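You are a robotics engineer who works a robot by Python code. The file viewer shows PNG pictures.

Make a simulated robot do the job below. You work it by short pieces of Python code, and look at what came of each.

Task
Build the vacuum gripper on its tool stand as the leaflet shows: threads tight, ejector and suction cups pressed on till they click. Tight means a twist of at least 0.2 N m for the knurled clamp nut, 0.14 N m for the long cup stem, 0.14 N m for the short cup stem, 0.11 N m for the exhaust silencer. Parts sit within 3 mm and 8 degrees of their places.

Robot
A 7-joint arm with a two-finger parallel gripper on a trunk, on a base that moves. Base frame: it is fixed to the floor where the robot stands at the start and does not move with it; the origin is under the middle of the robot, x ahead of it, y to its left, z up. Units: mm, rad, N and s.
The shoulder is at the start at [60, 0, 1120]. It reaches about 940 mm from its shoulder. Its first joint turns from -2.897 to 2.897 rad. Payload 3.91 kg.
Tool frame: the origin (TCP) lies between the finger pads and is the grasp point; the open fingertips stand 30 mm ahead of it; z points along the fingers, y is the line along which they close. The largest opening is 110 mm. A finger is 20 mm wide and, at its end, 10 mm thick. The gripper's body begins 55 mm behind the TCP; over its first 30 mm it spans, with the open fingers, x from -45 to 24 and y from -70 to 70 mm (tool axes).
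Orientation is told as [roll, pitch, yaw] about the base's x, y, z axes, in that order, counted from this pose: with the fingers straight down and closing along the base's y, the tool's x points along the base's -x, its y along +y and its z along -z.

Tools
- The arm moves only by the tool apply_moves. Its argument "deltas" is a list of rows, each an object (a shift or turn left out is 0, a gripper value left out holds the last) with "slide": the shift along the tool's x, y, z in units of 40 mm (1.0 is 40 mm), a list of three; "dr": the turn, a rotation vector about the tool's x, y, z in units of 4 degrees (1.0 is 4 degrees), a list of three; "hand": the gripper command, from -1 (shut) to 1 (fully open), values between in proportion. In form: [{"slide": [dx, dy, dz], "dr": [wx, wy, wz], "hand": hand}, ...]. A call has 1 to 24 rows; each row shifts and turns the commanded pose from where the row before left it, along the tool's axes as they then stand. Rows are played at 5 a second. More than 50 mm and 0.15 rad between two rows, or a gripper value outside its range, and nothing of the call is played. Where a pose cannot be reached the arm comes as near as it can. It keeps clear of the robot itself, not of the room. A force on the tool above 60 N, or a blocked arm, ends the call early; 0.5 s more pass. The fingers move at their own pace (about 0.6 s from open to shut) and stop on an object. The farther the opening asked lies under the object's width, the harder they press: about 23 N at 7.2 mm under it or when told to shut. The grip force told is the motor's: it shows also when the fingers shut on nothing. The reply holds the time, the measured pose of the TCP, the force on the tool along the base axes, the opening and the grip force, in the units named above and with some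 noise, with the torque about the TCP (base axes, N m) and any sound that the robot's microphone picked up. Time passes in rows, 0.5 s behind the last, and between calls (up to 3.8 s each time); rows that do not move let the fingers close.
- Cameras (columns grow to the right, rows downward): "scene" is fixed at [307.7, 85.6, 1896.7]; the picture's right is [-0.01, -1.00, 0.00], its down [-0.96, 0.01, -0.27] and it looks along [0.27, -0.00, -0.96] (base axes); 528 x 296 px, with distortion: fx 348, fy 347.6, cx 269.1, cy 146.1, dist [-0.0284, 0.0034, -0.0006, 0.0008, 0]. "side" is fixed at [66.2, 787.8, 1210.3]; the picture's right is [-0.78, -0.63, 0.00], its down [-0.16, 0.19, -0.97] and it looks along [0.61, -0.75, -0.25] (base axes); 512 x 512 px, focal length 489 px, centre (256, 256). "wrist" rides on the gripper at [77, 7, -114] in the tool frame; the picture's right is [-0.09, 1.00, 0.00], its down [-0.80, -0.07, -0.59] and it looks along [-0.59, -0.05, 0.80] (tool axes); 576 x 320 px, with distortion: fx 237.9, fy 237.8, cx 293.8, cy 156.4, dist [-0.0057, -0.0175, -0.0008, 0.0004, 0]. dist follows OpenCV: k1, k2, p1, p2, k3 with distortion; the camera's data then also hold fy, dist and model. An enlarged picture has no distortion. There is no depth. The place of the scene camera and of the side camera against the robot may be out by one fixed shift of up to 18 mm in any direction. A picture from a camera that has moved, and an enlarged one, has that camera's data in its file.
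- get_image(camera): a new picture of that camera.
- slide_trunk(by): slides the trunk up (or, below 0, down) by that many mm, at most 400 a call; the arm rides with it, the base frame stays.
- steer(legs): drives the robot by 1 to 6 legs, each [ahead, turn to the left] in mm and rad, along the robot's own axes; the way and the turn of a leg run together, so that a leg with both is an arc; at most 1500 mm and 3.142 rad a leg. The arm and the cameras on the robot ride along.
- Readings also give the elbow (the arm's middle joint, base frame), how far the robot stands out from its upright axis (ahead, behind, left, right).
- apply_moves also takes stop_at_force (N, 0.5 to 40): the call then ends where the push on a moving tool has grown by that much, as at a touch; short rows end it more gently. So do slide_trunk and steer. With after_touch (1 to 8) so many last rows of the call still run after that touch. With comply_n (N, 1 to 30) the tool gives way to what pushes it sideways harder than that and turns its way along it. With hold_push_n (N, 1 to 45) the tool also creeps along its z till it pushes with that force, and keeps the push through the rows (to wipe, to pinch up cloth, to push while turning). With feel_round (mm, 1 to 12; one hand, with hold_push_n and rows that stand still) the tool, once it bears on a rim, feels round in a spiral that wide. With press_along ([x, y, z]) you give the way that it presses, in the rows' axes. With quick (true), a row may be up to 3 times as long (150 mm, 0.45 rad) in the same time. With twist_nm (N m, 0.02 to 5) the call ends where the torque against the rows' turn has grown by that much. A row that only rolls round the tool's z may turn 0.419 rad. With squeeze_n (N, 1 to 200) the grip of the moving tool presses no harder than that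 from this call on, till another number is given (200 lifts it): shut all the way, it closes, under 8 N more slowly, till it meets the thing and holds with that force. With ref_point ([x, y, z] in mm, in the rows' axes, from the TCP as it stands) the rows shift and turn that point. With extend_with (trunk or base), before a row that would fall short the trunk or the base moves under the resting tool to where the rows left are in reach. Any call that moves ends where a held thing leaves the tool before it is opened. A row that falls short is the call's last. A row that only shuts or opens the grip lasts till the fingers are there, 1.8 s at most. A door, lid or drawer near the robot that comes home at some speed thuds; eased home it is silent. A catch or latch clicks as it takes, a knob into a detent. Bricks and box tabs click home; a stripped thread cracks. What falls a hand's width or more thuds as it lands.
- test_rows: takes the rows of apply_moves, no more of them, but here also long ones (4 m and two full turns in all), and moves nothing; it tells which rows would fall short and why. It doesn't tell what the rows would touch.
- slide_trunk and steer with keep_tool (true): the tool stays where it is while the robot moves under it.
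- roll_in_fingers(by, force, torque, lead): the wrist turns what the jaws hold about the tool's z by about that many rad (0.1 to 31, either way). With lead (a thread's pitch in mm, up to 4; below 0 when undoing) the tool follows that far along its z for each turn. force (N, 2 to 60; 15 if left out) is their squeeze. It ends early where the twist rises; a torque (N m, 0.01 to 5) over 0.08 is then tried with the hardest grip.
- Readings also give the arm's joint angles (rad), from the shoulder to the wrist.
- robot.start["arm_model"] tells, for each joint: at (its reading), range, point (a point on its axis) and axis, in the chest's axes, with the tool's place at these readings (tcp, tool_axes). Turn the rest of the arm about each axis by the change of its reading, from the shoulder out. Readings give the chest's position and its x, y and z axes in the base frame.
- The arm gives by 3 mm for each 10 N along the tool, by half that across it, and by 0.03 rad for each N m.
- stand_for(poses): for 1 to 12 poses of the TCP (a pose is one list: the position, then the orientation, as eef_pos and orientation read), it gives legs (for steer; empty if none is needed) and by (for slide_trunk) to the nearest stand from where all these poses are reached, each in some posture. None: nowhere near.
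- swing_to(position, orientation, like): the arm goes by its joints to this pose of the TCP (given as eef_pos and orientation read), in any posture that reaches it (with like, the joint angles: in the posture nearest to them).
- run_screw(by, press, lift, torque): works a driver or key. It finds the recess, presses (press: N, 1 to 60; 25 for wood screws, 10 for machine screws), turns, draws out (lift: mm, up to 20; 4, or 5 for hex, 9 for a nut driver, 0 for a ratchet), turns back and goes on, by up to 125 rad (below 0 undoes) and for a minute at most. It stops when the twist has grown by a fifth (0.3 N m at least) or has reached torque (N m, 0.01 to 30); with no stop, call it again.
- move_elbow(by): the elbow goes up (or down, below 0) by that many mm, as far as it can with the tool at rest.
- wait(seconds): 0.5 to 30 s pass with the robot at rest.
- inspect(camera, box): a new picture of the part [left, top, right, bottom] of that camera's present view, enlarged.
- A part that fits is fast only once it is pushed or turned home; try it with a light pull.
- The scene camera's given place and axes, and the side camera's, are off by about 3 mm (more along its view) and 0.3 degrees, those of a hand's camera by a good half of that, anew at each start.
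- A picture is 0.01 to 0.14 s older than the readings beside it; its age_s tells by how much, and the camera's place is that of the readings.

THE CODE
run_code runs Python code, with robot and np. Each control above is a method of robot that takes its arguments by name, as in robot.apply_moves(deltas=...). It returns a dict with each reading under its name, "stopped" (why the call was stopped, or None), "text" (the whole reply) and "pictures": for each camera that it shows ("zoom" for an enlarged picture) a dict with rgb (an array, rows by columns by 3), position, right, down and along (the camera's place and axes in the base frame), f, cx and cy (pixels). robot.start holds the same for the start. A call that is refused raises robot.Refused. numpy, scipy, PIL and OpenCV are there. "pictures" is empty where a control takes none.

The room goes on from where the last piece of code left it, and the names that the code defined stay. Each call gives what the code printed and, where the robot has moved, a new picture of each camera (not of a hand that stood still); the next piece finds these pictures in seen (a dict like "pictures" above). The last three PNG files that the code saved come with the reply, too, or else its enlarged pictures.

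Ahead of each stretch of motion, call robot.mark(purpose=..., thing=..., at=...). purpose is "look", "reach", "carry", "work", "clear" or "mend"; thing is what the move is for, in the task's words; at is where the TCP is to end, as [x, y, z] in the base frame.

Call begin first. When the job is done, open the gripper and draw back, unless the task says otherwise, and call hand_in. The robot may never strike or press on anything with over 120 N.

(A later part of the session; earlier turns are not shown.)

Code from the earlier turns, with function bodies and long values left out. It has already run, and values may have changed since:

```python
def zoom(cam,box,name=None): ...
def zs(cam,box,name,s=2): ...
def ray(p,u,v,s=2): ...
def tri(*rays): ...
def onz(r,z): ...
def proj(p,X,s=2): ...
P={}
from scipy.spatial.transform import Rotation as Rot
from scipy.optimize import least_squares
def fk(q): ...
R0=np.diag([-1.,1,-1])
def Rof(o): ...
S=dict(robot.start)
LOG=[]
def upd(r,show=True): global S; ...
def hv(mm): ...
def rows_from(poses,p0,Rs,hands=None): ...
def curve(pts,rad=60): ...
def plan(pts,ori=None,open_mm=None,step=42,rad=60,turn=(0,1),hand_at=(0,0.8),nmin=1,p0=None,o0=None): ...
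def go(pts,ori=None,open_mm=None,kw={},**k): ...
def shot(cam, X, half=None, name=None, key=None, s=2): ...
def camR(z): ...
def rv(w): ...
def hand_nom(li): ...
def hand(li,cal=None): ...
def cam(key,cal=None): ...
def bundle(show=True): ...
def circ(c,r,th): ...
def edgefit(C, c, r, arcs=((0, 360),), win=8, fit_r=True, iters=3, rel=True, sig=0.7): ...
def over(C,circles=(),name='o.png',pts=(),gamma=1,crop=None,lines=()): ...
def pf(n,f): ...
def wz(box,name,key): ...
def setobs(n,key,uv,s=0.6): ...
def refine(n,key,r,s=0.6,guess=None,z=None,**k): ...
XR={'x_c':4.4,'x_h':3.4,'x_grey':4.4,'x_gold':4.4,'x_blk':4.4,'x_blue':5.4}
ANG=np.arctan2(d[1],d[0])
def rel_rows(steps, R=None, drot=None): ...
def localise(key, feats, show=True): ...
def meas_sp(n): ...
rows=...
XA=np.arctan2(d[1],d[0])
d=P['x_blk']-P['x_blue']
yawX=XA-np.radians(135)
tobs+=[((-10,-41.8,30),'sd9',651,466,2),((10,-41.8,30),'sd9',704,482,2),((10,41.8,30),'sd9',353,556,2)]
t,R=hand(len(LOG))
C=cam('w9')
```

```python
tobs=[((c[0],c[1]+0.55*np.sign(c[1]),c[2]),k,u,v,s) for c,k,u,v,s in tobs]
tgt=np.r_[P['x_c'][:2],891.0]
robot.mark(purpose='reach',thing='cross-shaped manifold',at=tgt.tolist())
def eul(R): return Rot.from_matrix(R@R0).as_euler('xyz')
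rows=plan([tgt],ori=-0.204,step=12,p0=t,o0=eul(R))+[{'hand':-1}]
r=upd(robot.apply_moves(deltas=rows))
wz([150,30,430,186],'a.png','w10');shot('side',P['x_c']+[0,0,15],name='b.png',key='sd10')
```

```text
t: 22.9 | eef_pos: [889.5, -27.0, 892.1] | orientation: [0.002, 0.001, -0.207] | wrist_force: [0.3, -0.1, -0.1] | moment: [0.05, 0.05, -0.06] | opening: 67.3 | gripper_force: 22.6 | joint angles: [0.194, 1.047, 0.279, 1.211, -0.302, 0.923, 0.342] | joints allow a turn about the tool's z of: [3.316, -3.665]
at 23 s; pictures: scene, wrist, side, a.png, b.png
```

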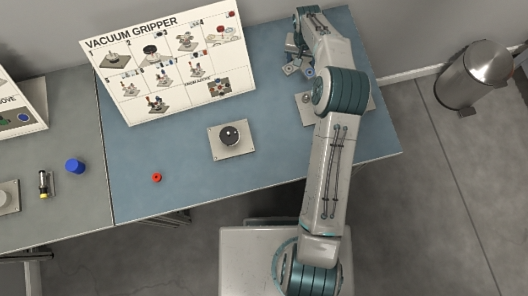

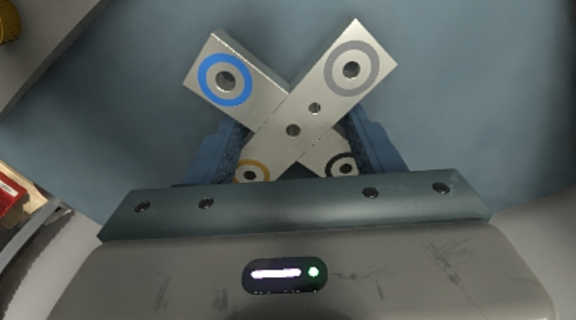

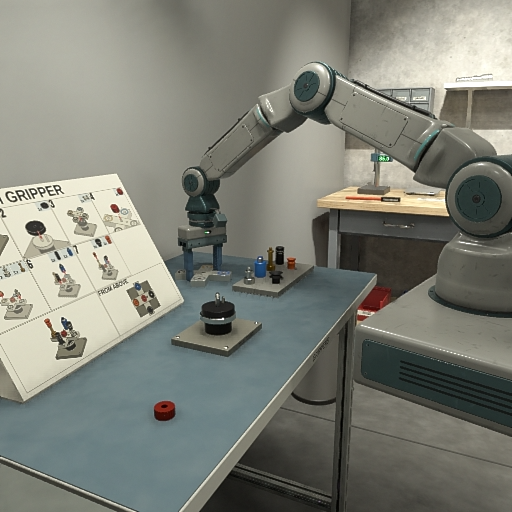

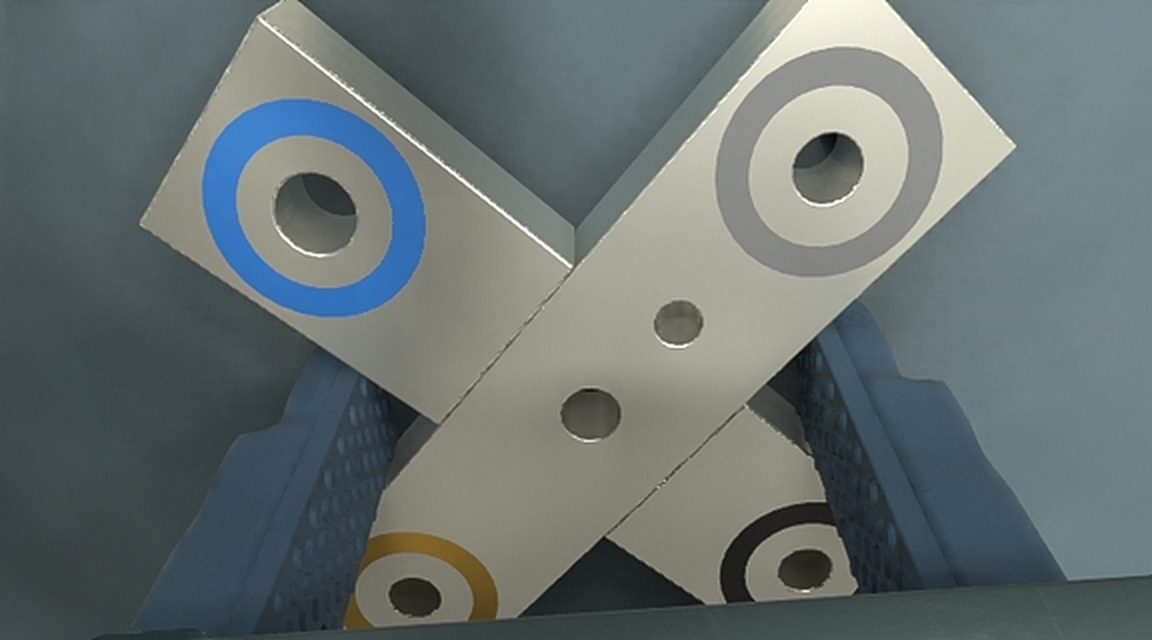

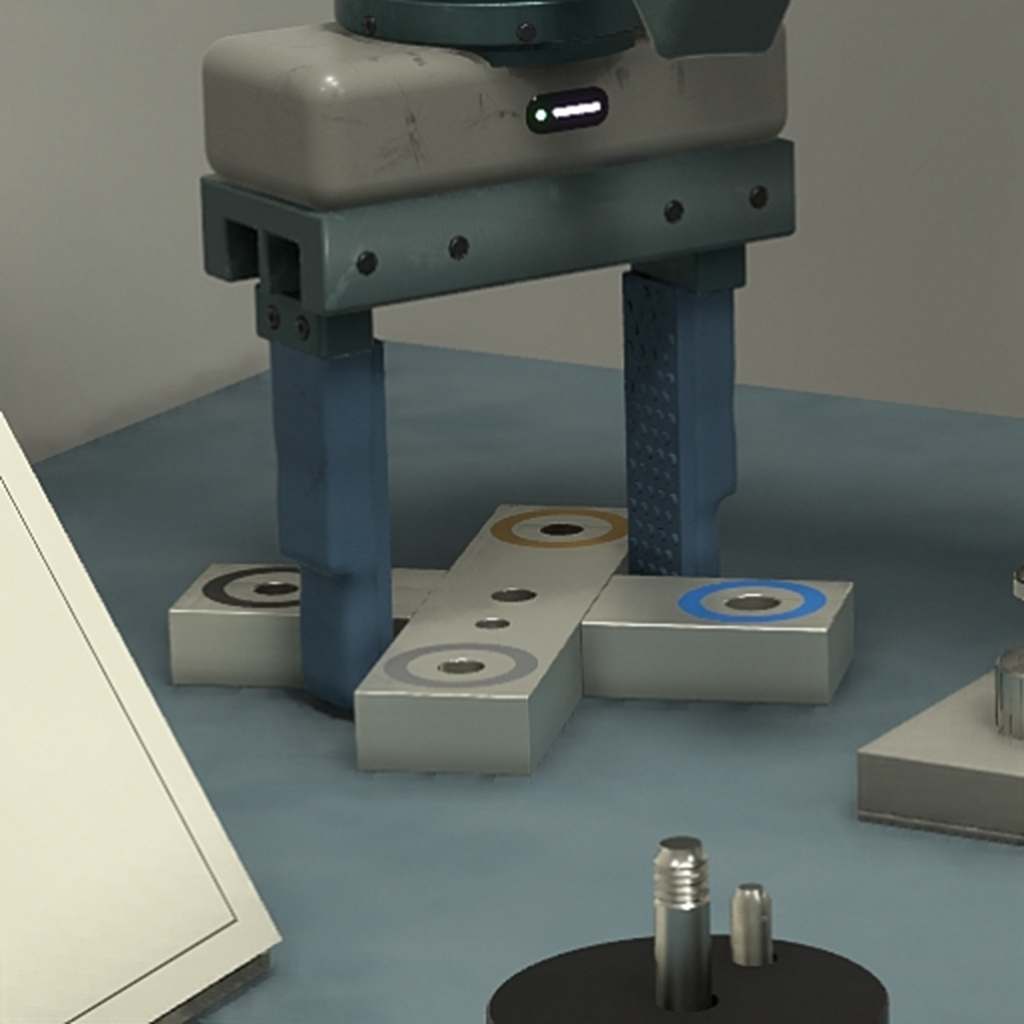

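```python
XM={'x_c':((0,0,0),4.55),'x_h':((20,0,0),3.5),'x_grey':((48.95,0,0),14.85),'x_gold':((-48.95,0,0),14.85),'x_blue':((0,48.95,0),14.85),'x_blk':((0,-48.95,0),14.85)}
def cross_pose(c0,a0,views,win=8,tilt_sig=0.02):
    x=np.r_[c0,0,0,a0]
    T=lambda x,m:x[:3]+rv([x[3],x[4],0])@rv([0,0,x[5]])@np.array(m,float)
    for w in(win,4):
        ms=[]
        for key,names in views:
            C=cam(key)
            for n in names:
                r_=XM[n.rstrip('*')][1] if not n.endswith('*') else 4.5
                m=XM[n.rstrip('*')][0];f=edgefit(C,T(x,m),r_,win=w,fit_r=False);ms.append((C,m,f['uv'],0.5 if r_>10 else 1.2))
        s=least_squares(lambda x:np.concatenate([(proj(C,T(x,m))-uv)/sg for C,m,uv,sg in ms]+[x[3:5]/tilt_sig]),x,loss='soft_l1',x_scale=[1,1,1,.01,.01,.01]);x=s.x
    print('cross',x[:3],'tilt',x[3:5]*1000,'deg',np.degrees(x[5]),'res',s.fun.round(1))
    return x,{n:T(x,XM[n][0]) for n in XM}
C=cam('w10');x,pts=cross_pose(onz(ray(C,591,414),874.6),XA-0.008,[('w10',['x_c','x_h','x_grey','x_blue','x_gold*','x_blk*'])])
t,R=hand(len(LOG));XC=R.T@(x[:3]-t);e=eul(R);print(XC,e)
yaw=e[2]+(ANG-x[5])%(2*np.pi)
tgt=P['stud']+[0,0,16+4.5]-Rof([0,0,yaw])@XC;print(yaw,tgt)
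rows=plan([[t[0],t[1],1005],[735,50,1010],[tgt[0],tgt[1],1005],tgt],ori=yaw,p0=t,o0=e,turn=(0.02,0.97),rad=60);print(len(rows))
print(robot.test_rows(deltas=rows)['text'])
```

```text
cross [889.83 -26.23 875.79] tilt [0.16 5.84] deg 123.1081698187641 res [-0.1  0.3  0.2  0.5 -0.1 -0.2  0.  -0.1  0.  -0.1 -0.1 -0.1  0.   0.3]
[-0.21 -0.03 16.63] [ 0.    0.   -0.21]
2.5912986442286345 [626.06 202.64 976.88]
23
every row is in reach
at 23 s; pictures: scene, wrist, side
```

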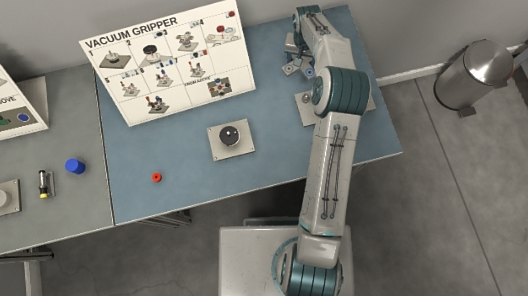

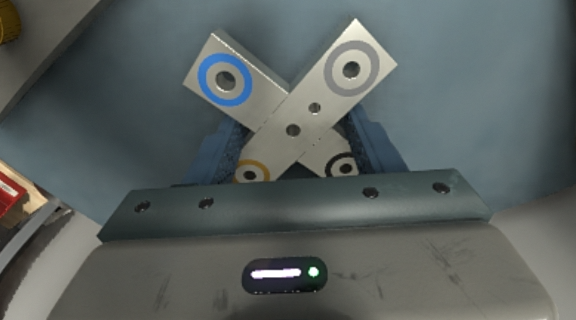

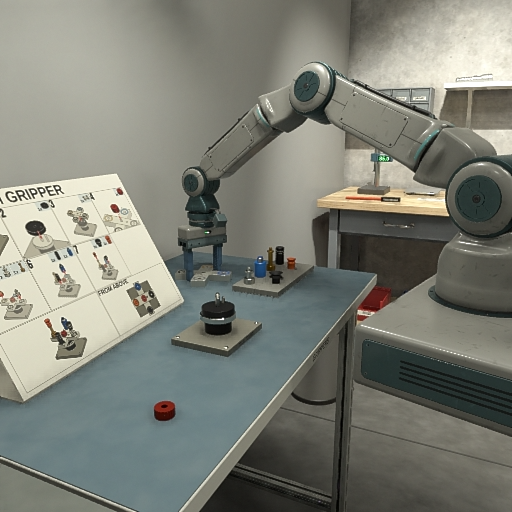

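```python
tgt[2]+=1.5
rows=plan([[t[0],t[1],1005],[735,50,1010],[tgt[0],tgt[1],1008],tgt],ori=yaw,p0=t,o0=e,turn=(0.02,0.95),rad=60)
robot.mark(purpose='carry',thing='cross-shaped manifold',at=[626,202.7,947])
r=upd(robot.apply_moves(deltas=rows))
wz([140,10,440,177],'a.png','w11');shot('side',P['stud']+[0,0,0],name='b.png',key='sd11');shot('scene',P['stud']+[0,0,10],name='c.png',key='sc11')
```

```text
t: 28.0 | eef_pos: [627.0, 203.3, 977.5] | orientation: [0.0, -0.002, 2.59] | wrist_force: [-1.1, 0.1, -3.3] | moment: [0.0, 0.01, -0.02] | opening: 67.3 | gripper_force: 22.9 | joint angles: [0.3, 0.688, 1.0, 2.084, -0.81, 0.826, -1.391] | joints allow a turn about the tool's z of: [6.109, -1.92]
at 28 s; pictures: scene, wrist, side, a.png, b.png, c.png
```

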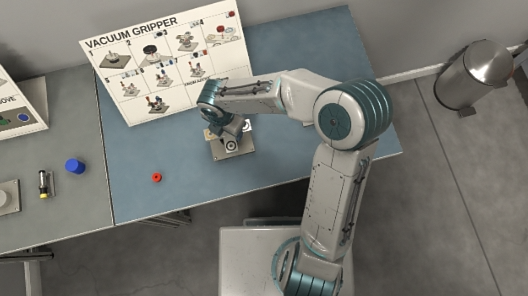

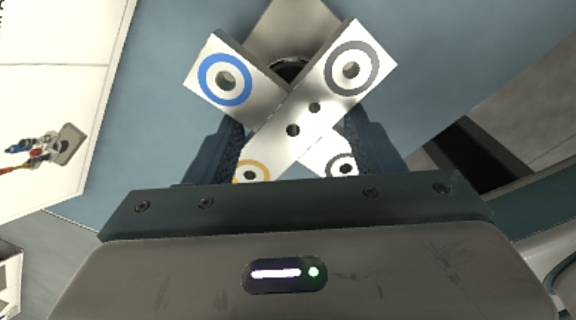

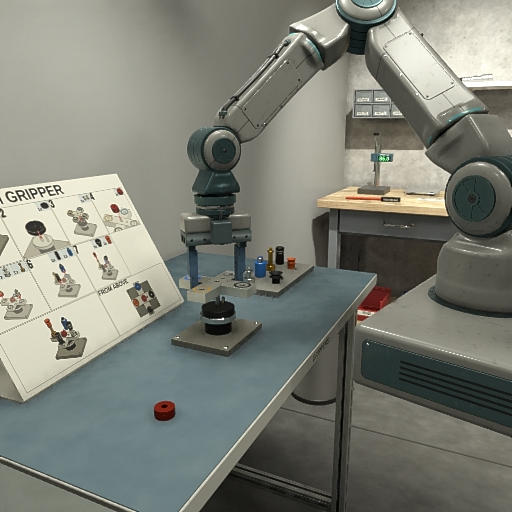

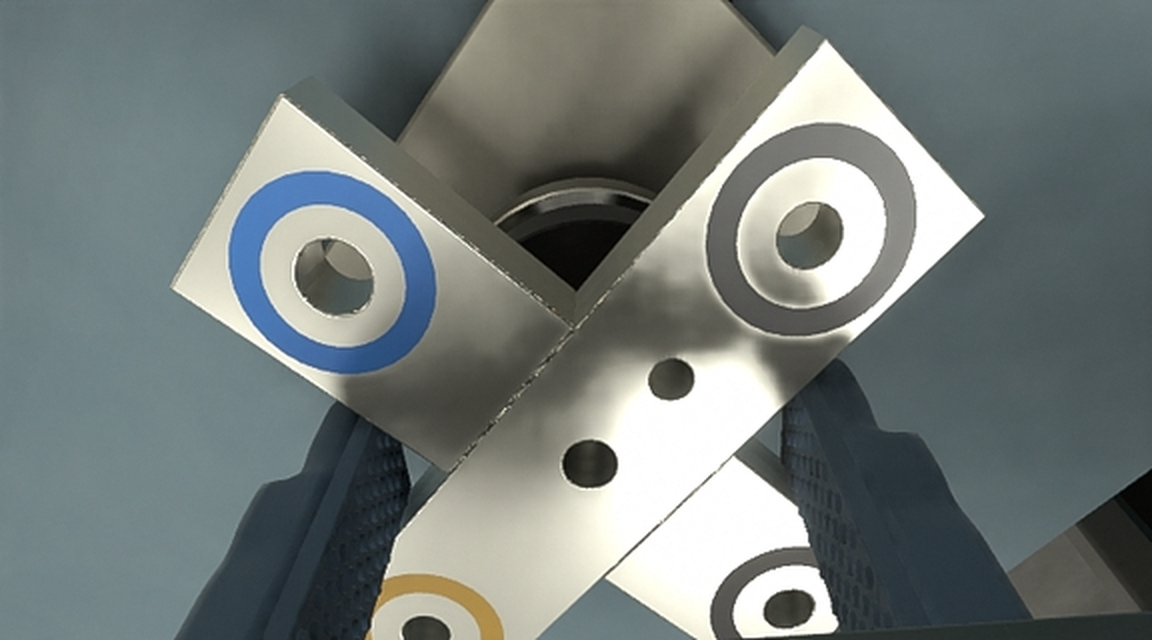

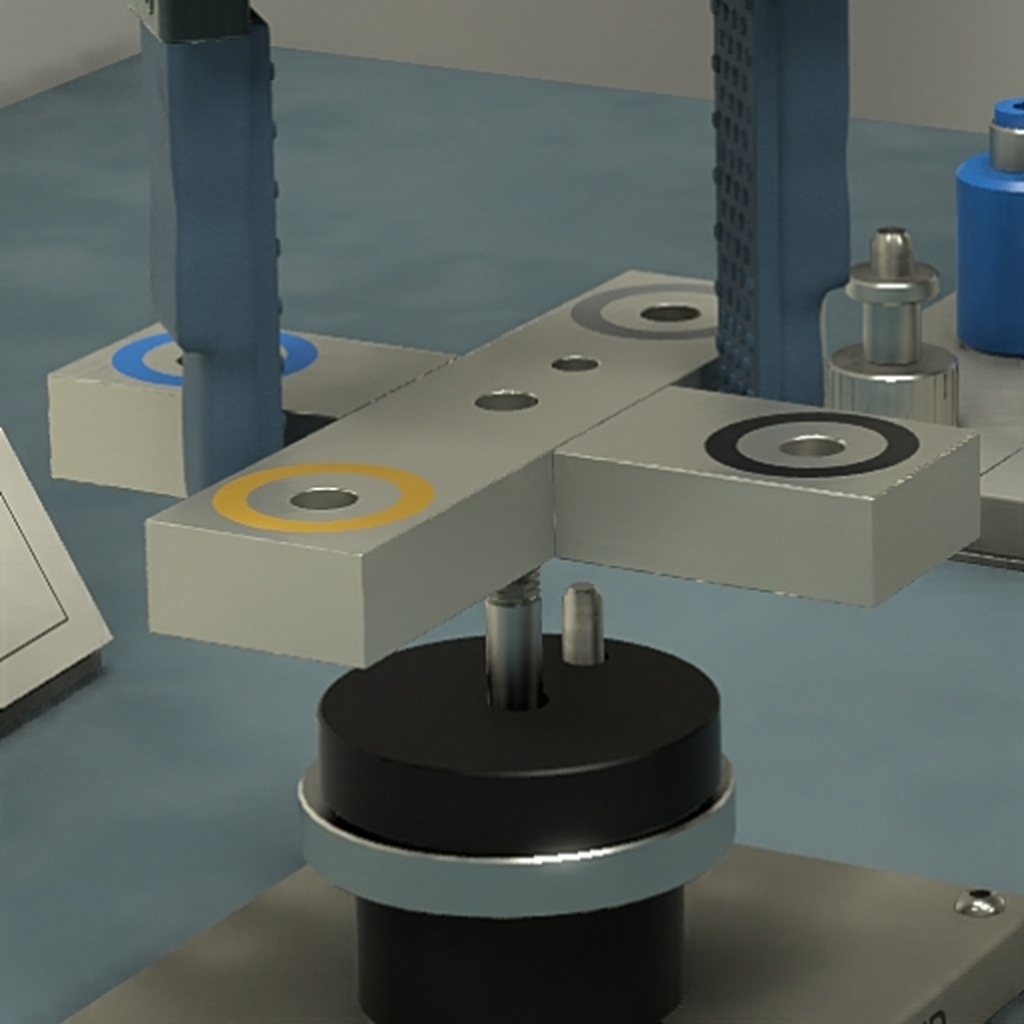

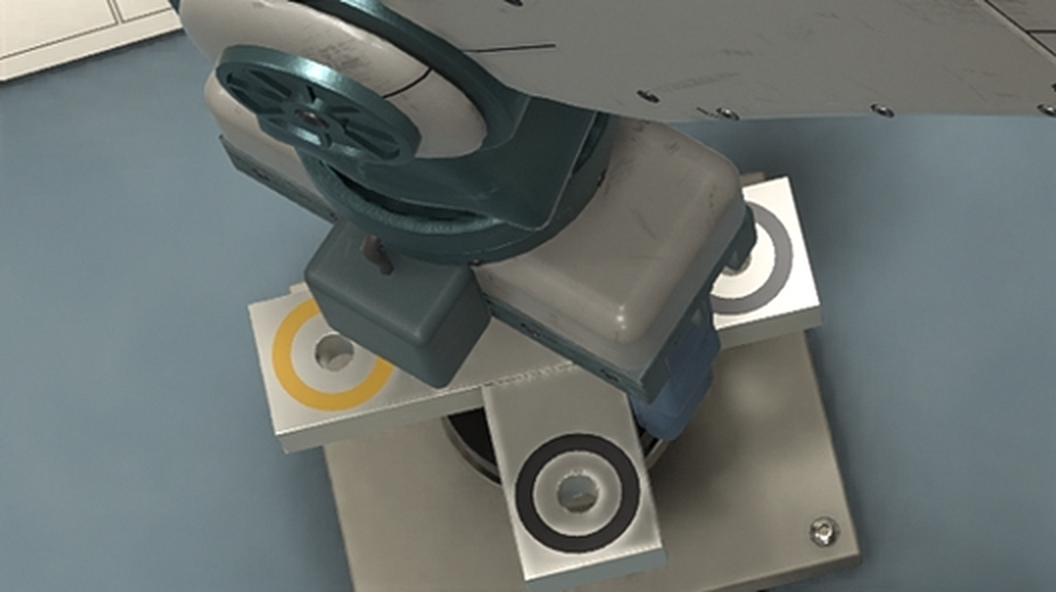

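```python
t,R=hand(len(LOG))
x,pts=cross_pose(t+R@XC,ANG,[('sd11',['x_c','x_h','x_grey*','x_gold','x_blk']),('sc11',['x_gold','x_blk','x_grey'])])
print(t,eul(R)*1000,R.T@(x[:3]-t));print('off',x[:3]-P['fl'],pts['x_h']-P['pin'],P['fl'],P['stud'])
```

```text
cross [627.26 201.94 960.51] tilt [5.22 9.03] deg -76.65418535549648 res [-0.3 -0.7 -0.3 -0.2  0.1  0.2  1.2  0.1 -0.9  0.1  0.9 -0.2 -0.3 -0.2 -0.5  0.6  0.3  0.5]
[626.74 202.43 977.66] [   0.05   -3.13 2589.24] [ 0.76  0.15 17.16]
off [ 1.34 -0.85 56.84] [ 1.27 -0.81 33.68] [625.92 202.79 903.67] [625.9  202.78 939.75]
at 28 s; pictures: none, as the robot has not moved
```

```python
rows=rel_rows([[-0.9,0.65,-2.0],[0,0,-2.5],[0,0,-2.5],[0,0,-2]],R,[-0.002,-0.003,0.002])
r=upd(robot.apply_moves(deltas=rows,stop_at_force=8))
def meas_x(n):
    global t,R,x,pts
    wz([140,10,440,177],'a.png','w%d'%n);shot('side',P['stud'],name='b.png',key='sd%d'%n);shot('scene',P['stud']+[0,0,10],key='sc%d'%n)
    t,R=hand(len(LOG))
    x,pts=cross_pose(t+R@XC,ANG,[('sd%d'%n,['x_c','x_h','x_grey*','x_gold','x_blk']),('sc%d'%n,['x_gold','x_blk','x_grey'])])
    print(t,eul(R)*1000,R.T@(x[:3]-t));print('off',x[:3]-P['fl'],pts['x_h']-P['pin'])
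meas_x(12)
```

```text
t: 29.1 | eef_pos: [625.5, 204.5, 968.3] | orientation: [0.004, 0.008, 2.589] | wrist_force: [1.1, -0.5, -4.0] | moment: [-0.01, 0.02, 0.02] | opening: 67.3 | gripper_force: 22.7 | joint angles: [0.271, 0.695, 0.972, 2.093, -0.838, 0.806, -1.358] | joints allow a turn about the tool's z of: [6.109, -1.92]
cross [625.44 203.53 951.34] tilt [-3.73  0.9 ] deg -76.66671013027887 res [ 0.1 -0.9 -0.2 -0.3 -0.4  0.3  0.7  0.1 -1.2  0.   1.  -0.  -0.1  0.  -0.4  0.8 -0.2  0. ]
[624.95 203.87 968.26] [   4.      8.25 2588.58] [ 0.45 -0.04 16.93]
off [-0.48  0.74 47.67] [-0.56  0.78 24.73]
at 29 s; pictures: scene, wrist, side, a.png, b.png
```

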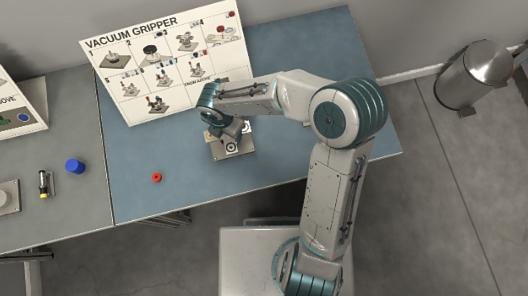

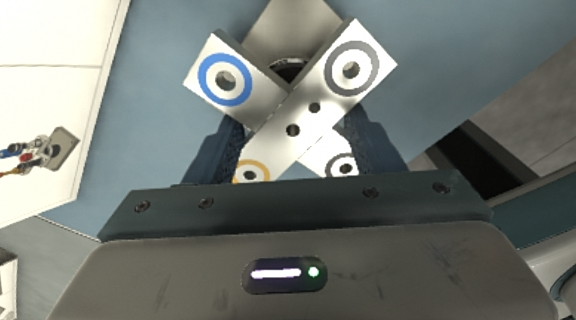

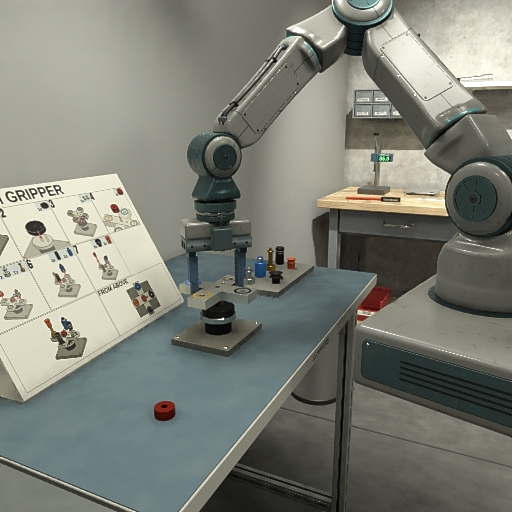

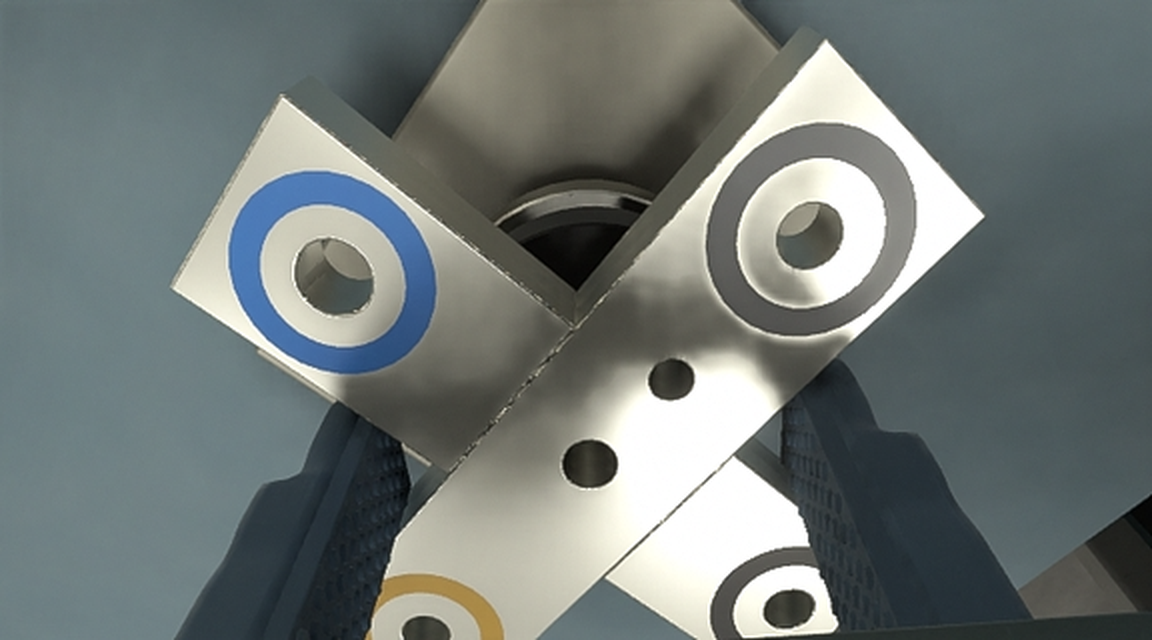

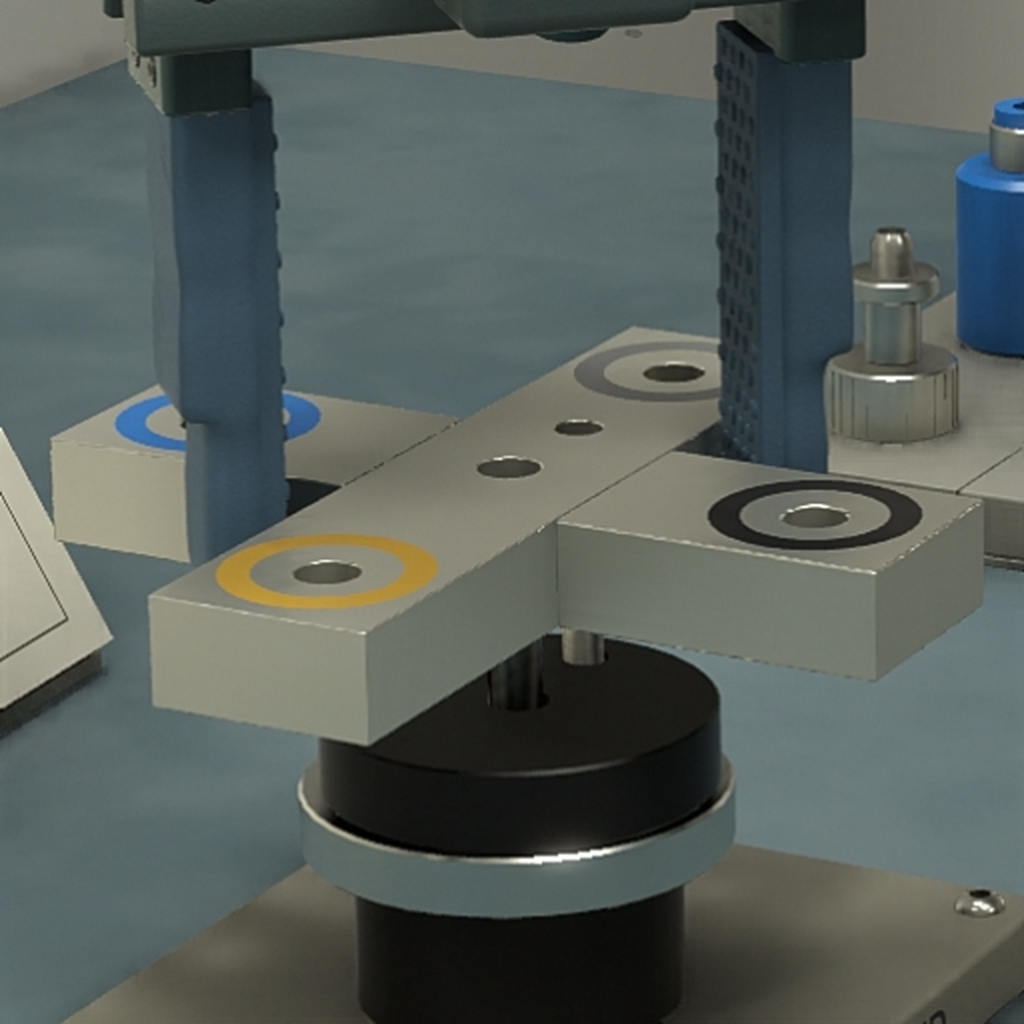

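```python
rows=rel_rows([[0.55,-0.75,-0.8],[0,0,-1.2],[0,0,-2],[0,0,-2],[0,0,-2],[0,0,-2],[0,0,-2.5],[0,0,-3],[0,0,-2.5],[0,0,-1.8],[0,0,-1.2],[0,0,-0.8]],R)
r=upd(robot.apply_moves(deltas=rows,stop_at_force=10))
meas_x(13)
```

```text
t: 30.9 | eef_pos: [626.2, 201.2, 965.0] | orientation: [0.004, 0.008, 2.587] | wrist_force: [-0.3, 0.0, -1.5] | moment: [-0.02, -0.01, 0.0] | opening: 67.3 | gripper_force: 22.6 | joint angles: [0.267, 0.698, 0.963, 2.094, -0.845, 0.799, -1.356] | joints allow a turn about the tool's z of: [6.109, -1.92] | stopped in row 6: the force on the tool changed by as much as was asked; the commanded pose now lies on the row's line, as far along as the tool got
STOPPED stopped in row 6: the force on the tool changed by as much as was asked; the commanded pose now lies on the row's line, as far along as the tool got
cross [626.26 202.19 947.8 ] tilt [-3.41  0.66] deg -76.68823727198921 res [-0.1 -0.9 -0.2 -0.4 -0.2  0.3  0.8  0.1 -1.1  0.   0.9 -0.  -0.1 -0.1 -0.3  1.  -0.2  0. ]
[625.9  201.74 964.94] [   4.37    7.81 2587.19] [-0.06 -0.65 17.13]
off [ 0.34 -0.6  44.14] [ 0.26 -0.57 21.19]
at 31 s; pictures: scene, wrist, side, a.png, b.png
```

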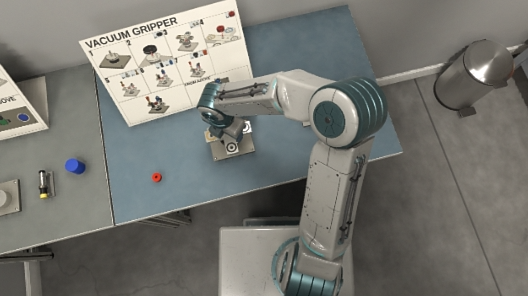

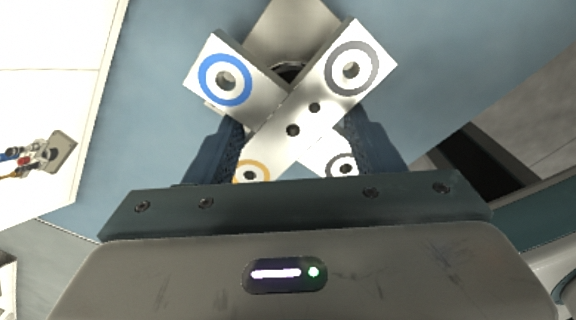

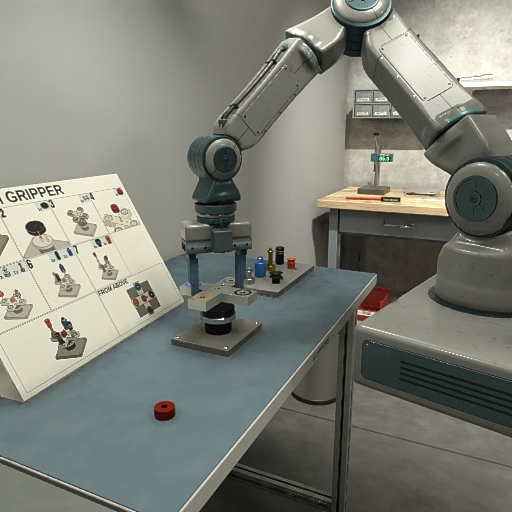

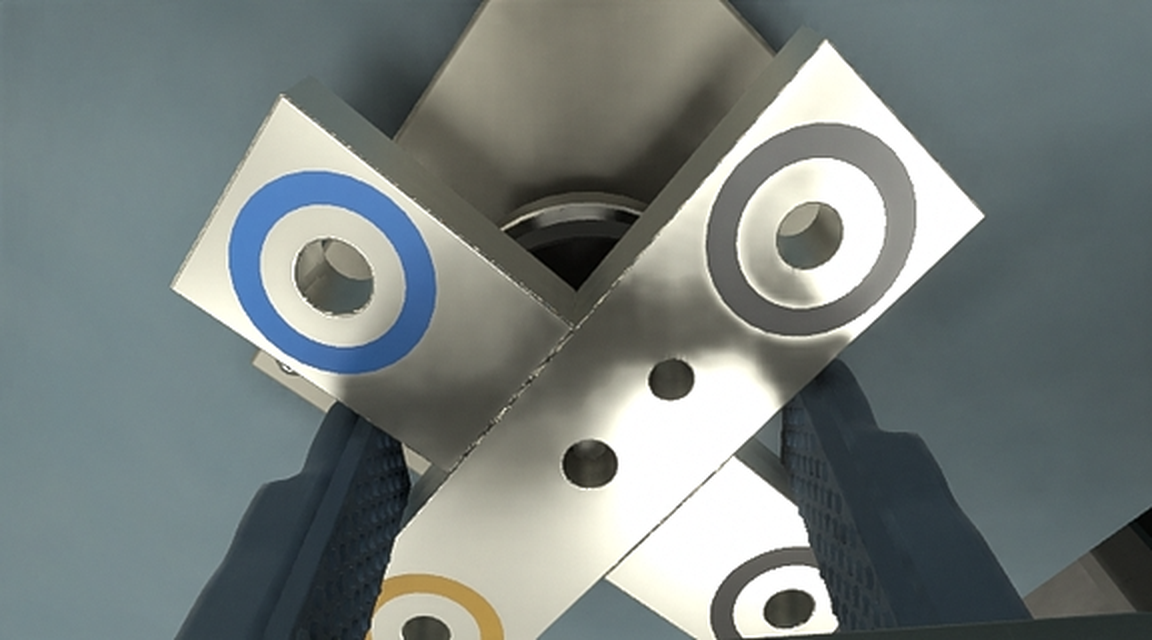

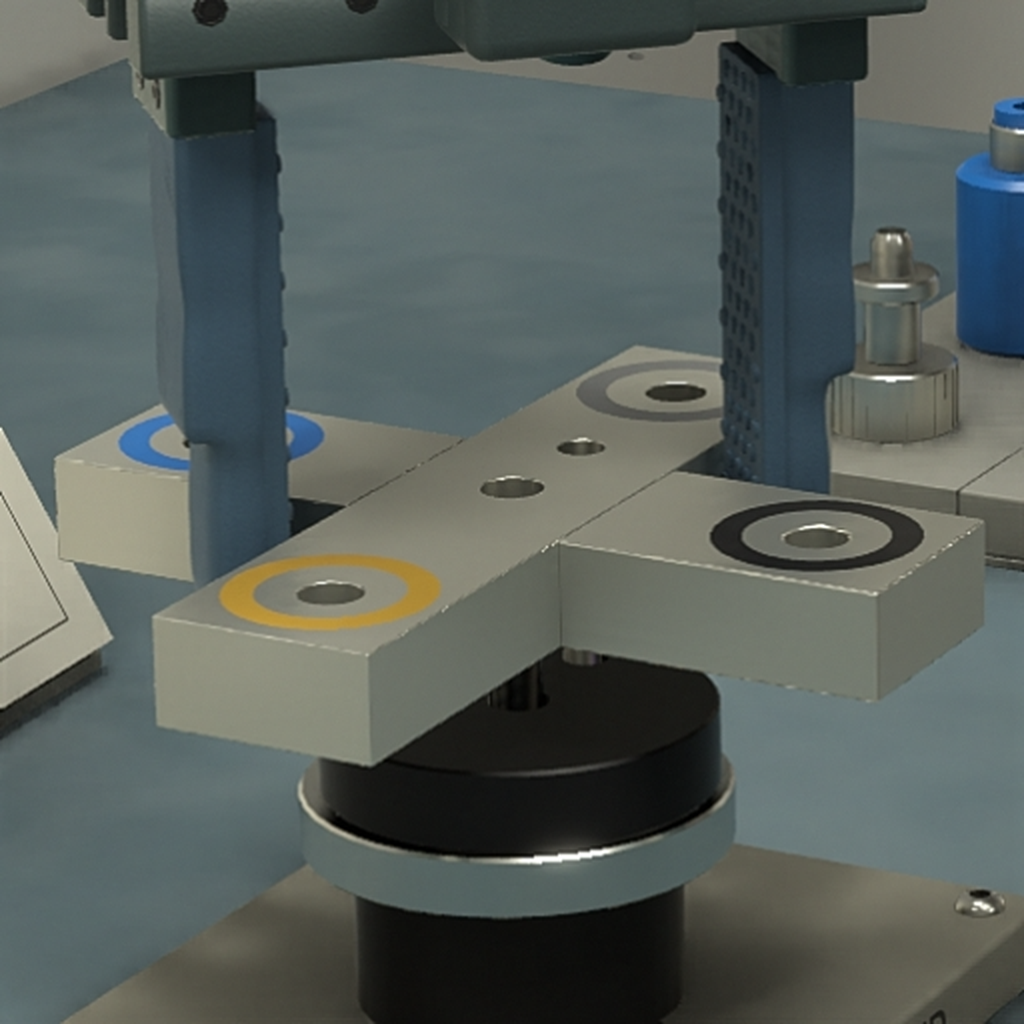

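```python
robot.mark(purpose='work',thing='cross-shaped manifold',at=[626,202.7,947])
r=upd(robot.apply_moves(deltas=[{}]*3,hold_push_n=8,feel_round=2))
meas_x(14)
```

```text
t: 35.0 | eef_pos: [625.9, 203.8, 948.7] | orientation: [0.004, 0.002, 2.588] | wrist_force: [0.1, -0.5, -2.3] | mean force: [0.2, -0.58, 1.6] | moment: [0.01, -0.01, -0.05] | opening: 67.3 | gripper_force: 23.0 | joint angles: [0.241, 0.728, 0.929, 2.094, -0.873, 0.773, -1.337] | joints allow a turn about the tool's z of: [6.109, -1.92] | the tool went since the first touch: [0.2, 1.1, -16.0] | stopped in row 3: it sank and bears again, or is held from two sides; the commanded pose is now the measured one
STOPPED stopped in row 3: it sank and bears again, or is held from two sides; the commanded pose is now the measured one
cross [626.38 203.38 931.85] tilt [-0.11  6.79] deg -76.73708954839773 res [-0.8 -0.6  0.  -0.5 -0.3  0.3  0.8  0.1 -1.   0.   0.8 -0.  -0.   0.1 -0.2  0.9 -0.   0.3]
[625.82 203.11 948.86] [   3.77    1.32 2588.37] [ 0.31 -0.59 17.02]
off [ 0.46  0.59 28.18] [0.36 0.62 5.14]
at 35 s; pictures: scene, wrist, side, a.png, b.png
```

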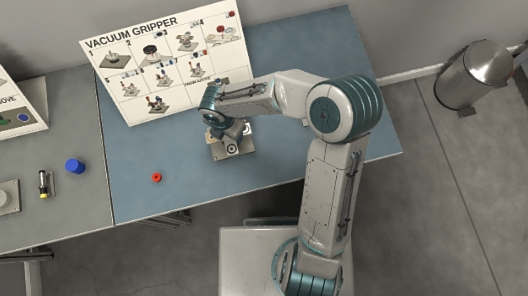

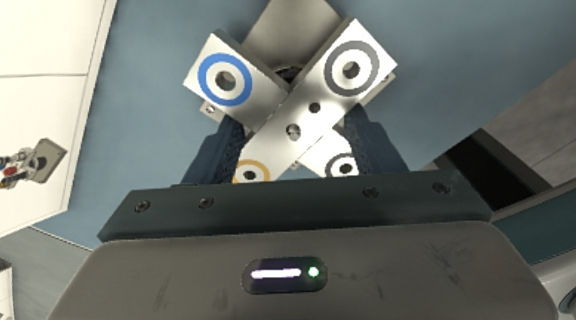

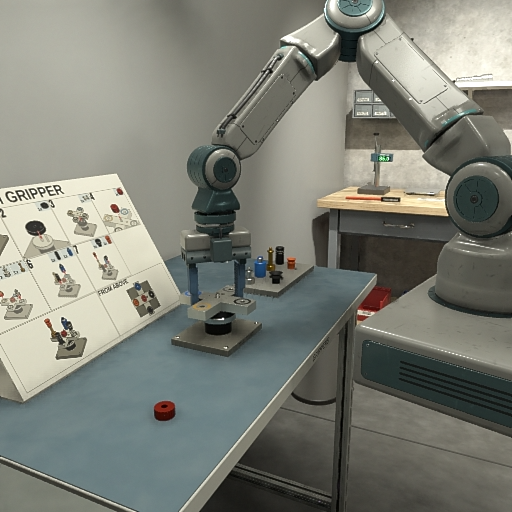

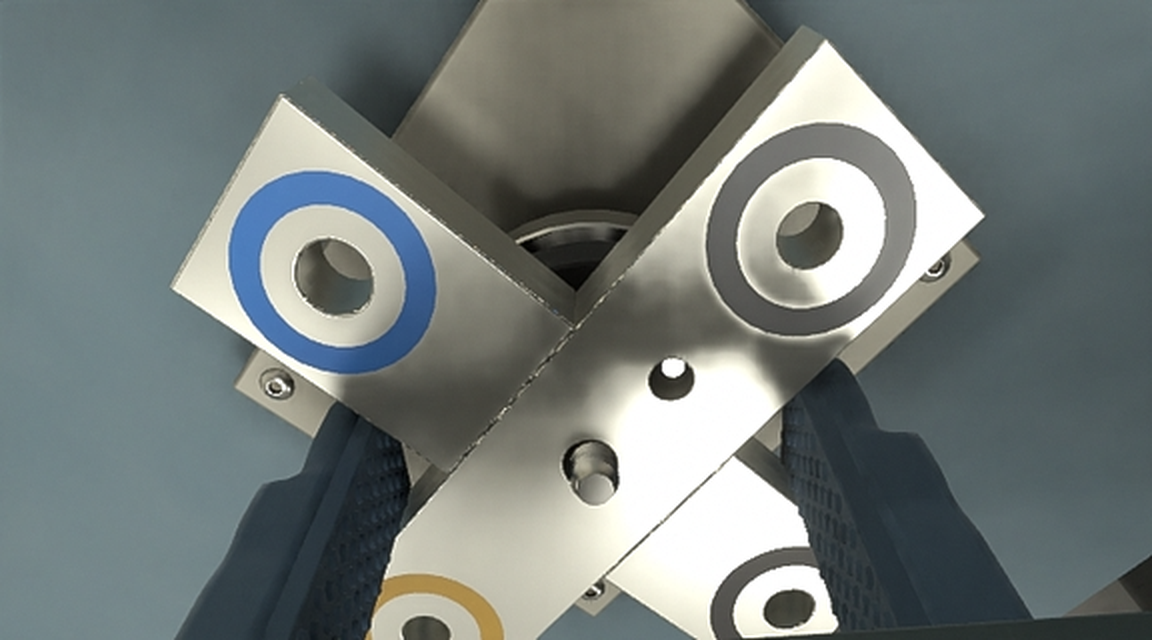

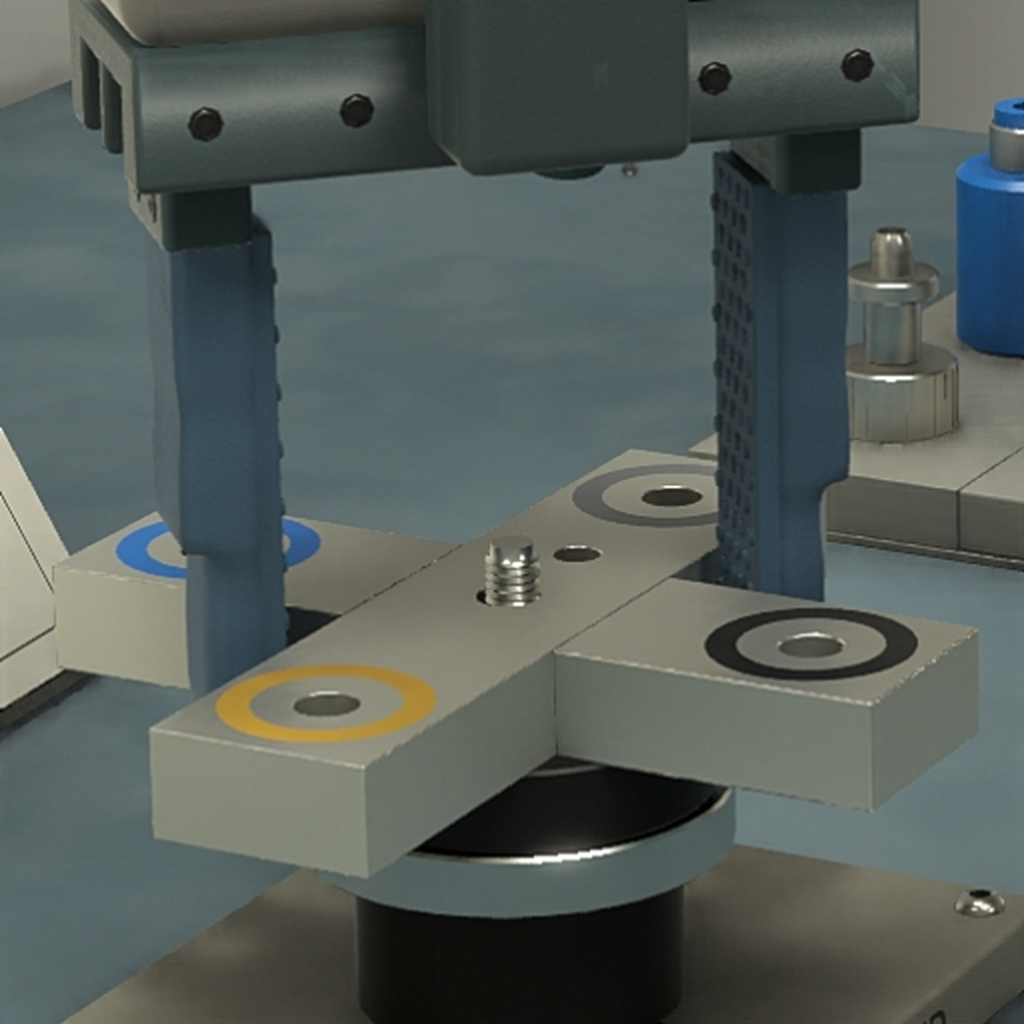

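```python
robot.mark(purpose='clear',thing='cross-shaped manifold',at=[626,203,990])
rows=rel_rows([[-0.15,-0.2,-0.8]],R)+[{'hand':hv(82)}]
upd(robot.apply_moves(deltas=rows))
N=P['nut'];robot.mark(purpose='reach',thing='knurled clamp nut',at=[N[0],N[1],891.5])
t=np.array(S['eef_pos'])
go([[t[0],t[1],1000],[N[0],N[1],985],[N[0],N[1],915]],ori=2.59,open_mm=46,hand_at=(0.2,1),rad=45)
shot('wrist',N,half=70,name='a.png',key='w15');shot('side',N+[0,0,10],name='b.png',key='sd15');shot('side',P['stud'],name='c.png',key='sd15s');shot('scene',P['stud'],key='sc15s')
al=['x_h','x_grey','x_gold','x_blk','x_blue']
x,pts=cross_pose(x[:3]-[0,0,0.5],ANG,[('sd15s',al),('sc15s',[])])
```

```text
t: 35.8 | eef_pos: [626.4, 202.7, 947.4] | orientation: [0.004, 0.002, 2.588] | wrist_force: [-0.3, 0.1, -0.3] | moment: [0.0, 0.0, 0.01] | opening: 81.4 | gripper_force: 0.1 | joint angles: [0.239, 0.73, 0.925, 2.094, -0.876, 0.771, -1.335] | joints allow a turn about the tool's z of: [6.109, -1.92]
t: 38.5 | eef_pos: [510.1, 425.3, 916.2] | orientation: [0.004, 0.002, 2.588] | wrist_force: [0.4, 0.7, 1.0] | moment: [0.0, 0.01, 0.0] | opening: 45.5 | gripper_force: 0.0 | joint angles: [-0.414, 0.885, 0.827, 1.852, -0.887, 0.829, -0.874] | joints allow a turn about the tool's z of: [5.411, -2.269]
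cross [625.38 204.37 932.52] tilt [ 0.51 -0.89] deg -76.68168898974709 res [-0.2 -2.2 -0.2 -0.4 -0.2 -0.6  0.2  0.8  0.2  0.9  0.  -0. ]
at 38 s; pictures: scene, wrist, side, a.png, b.png, c.png
```

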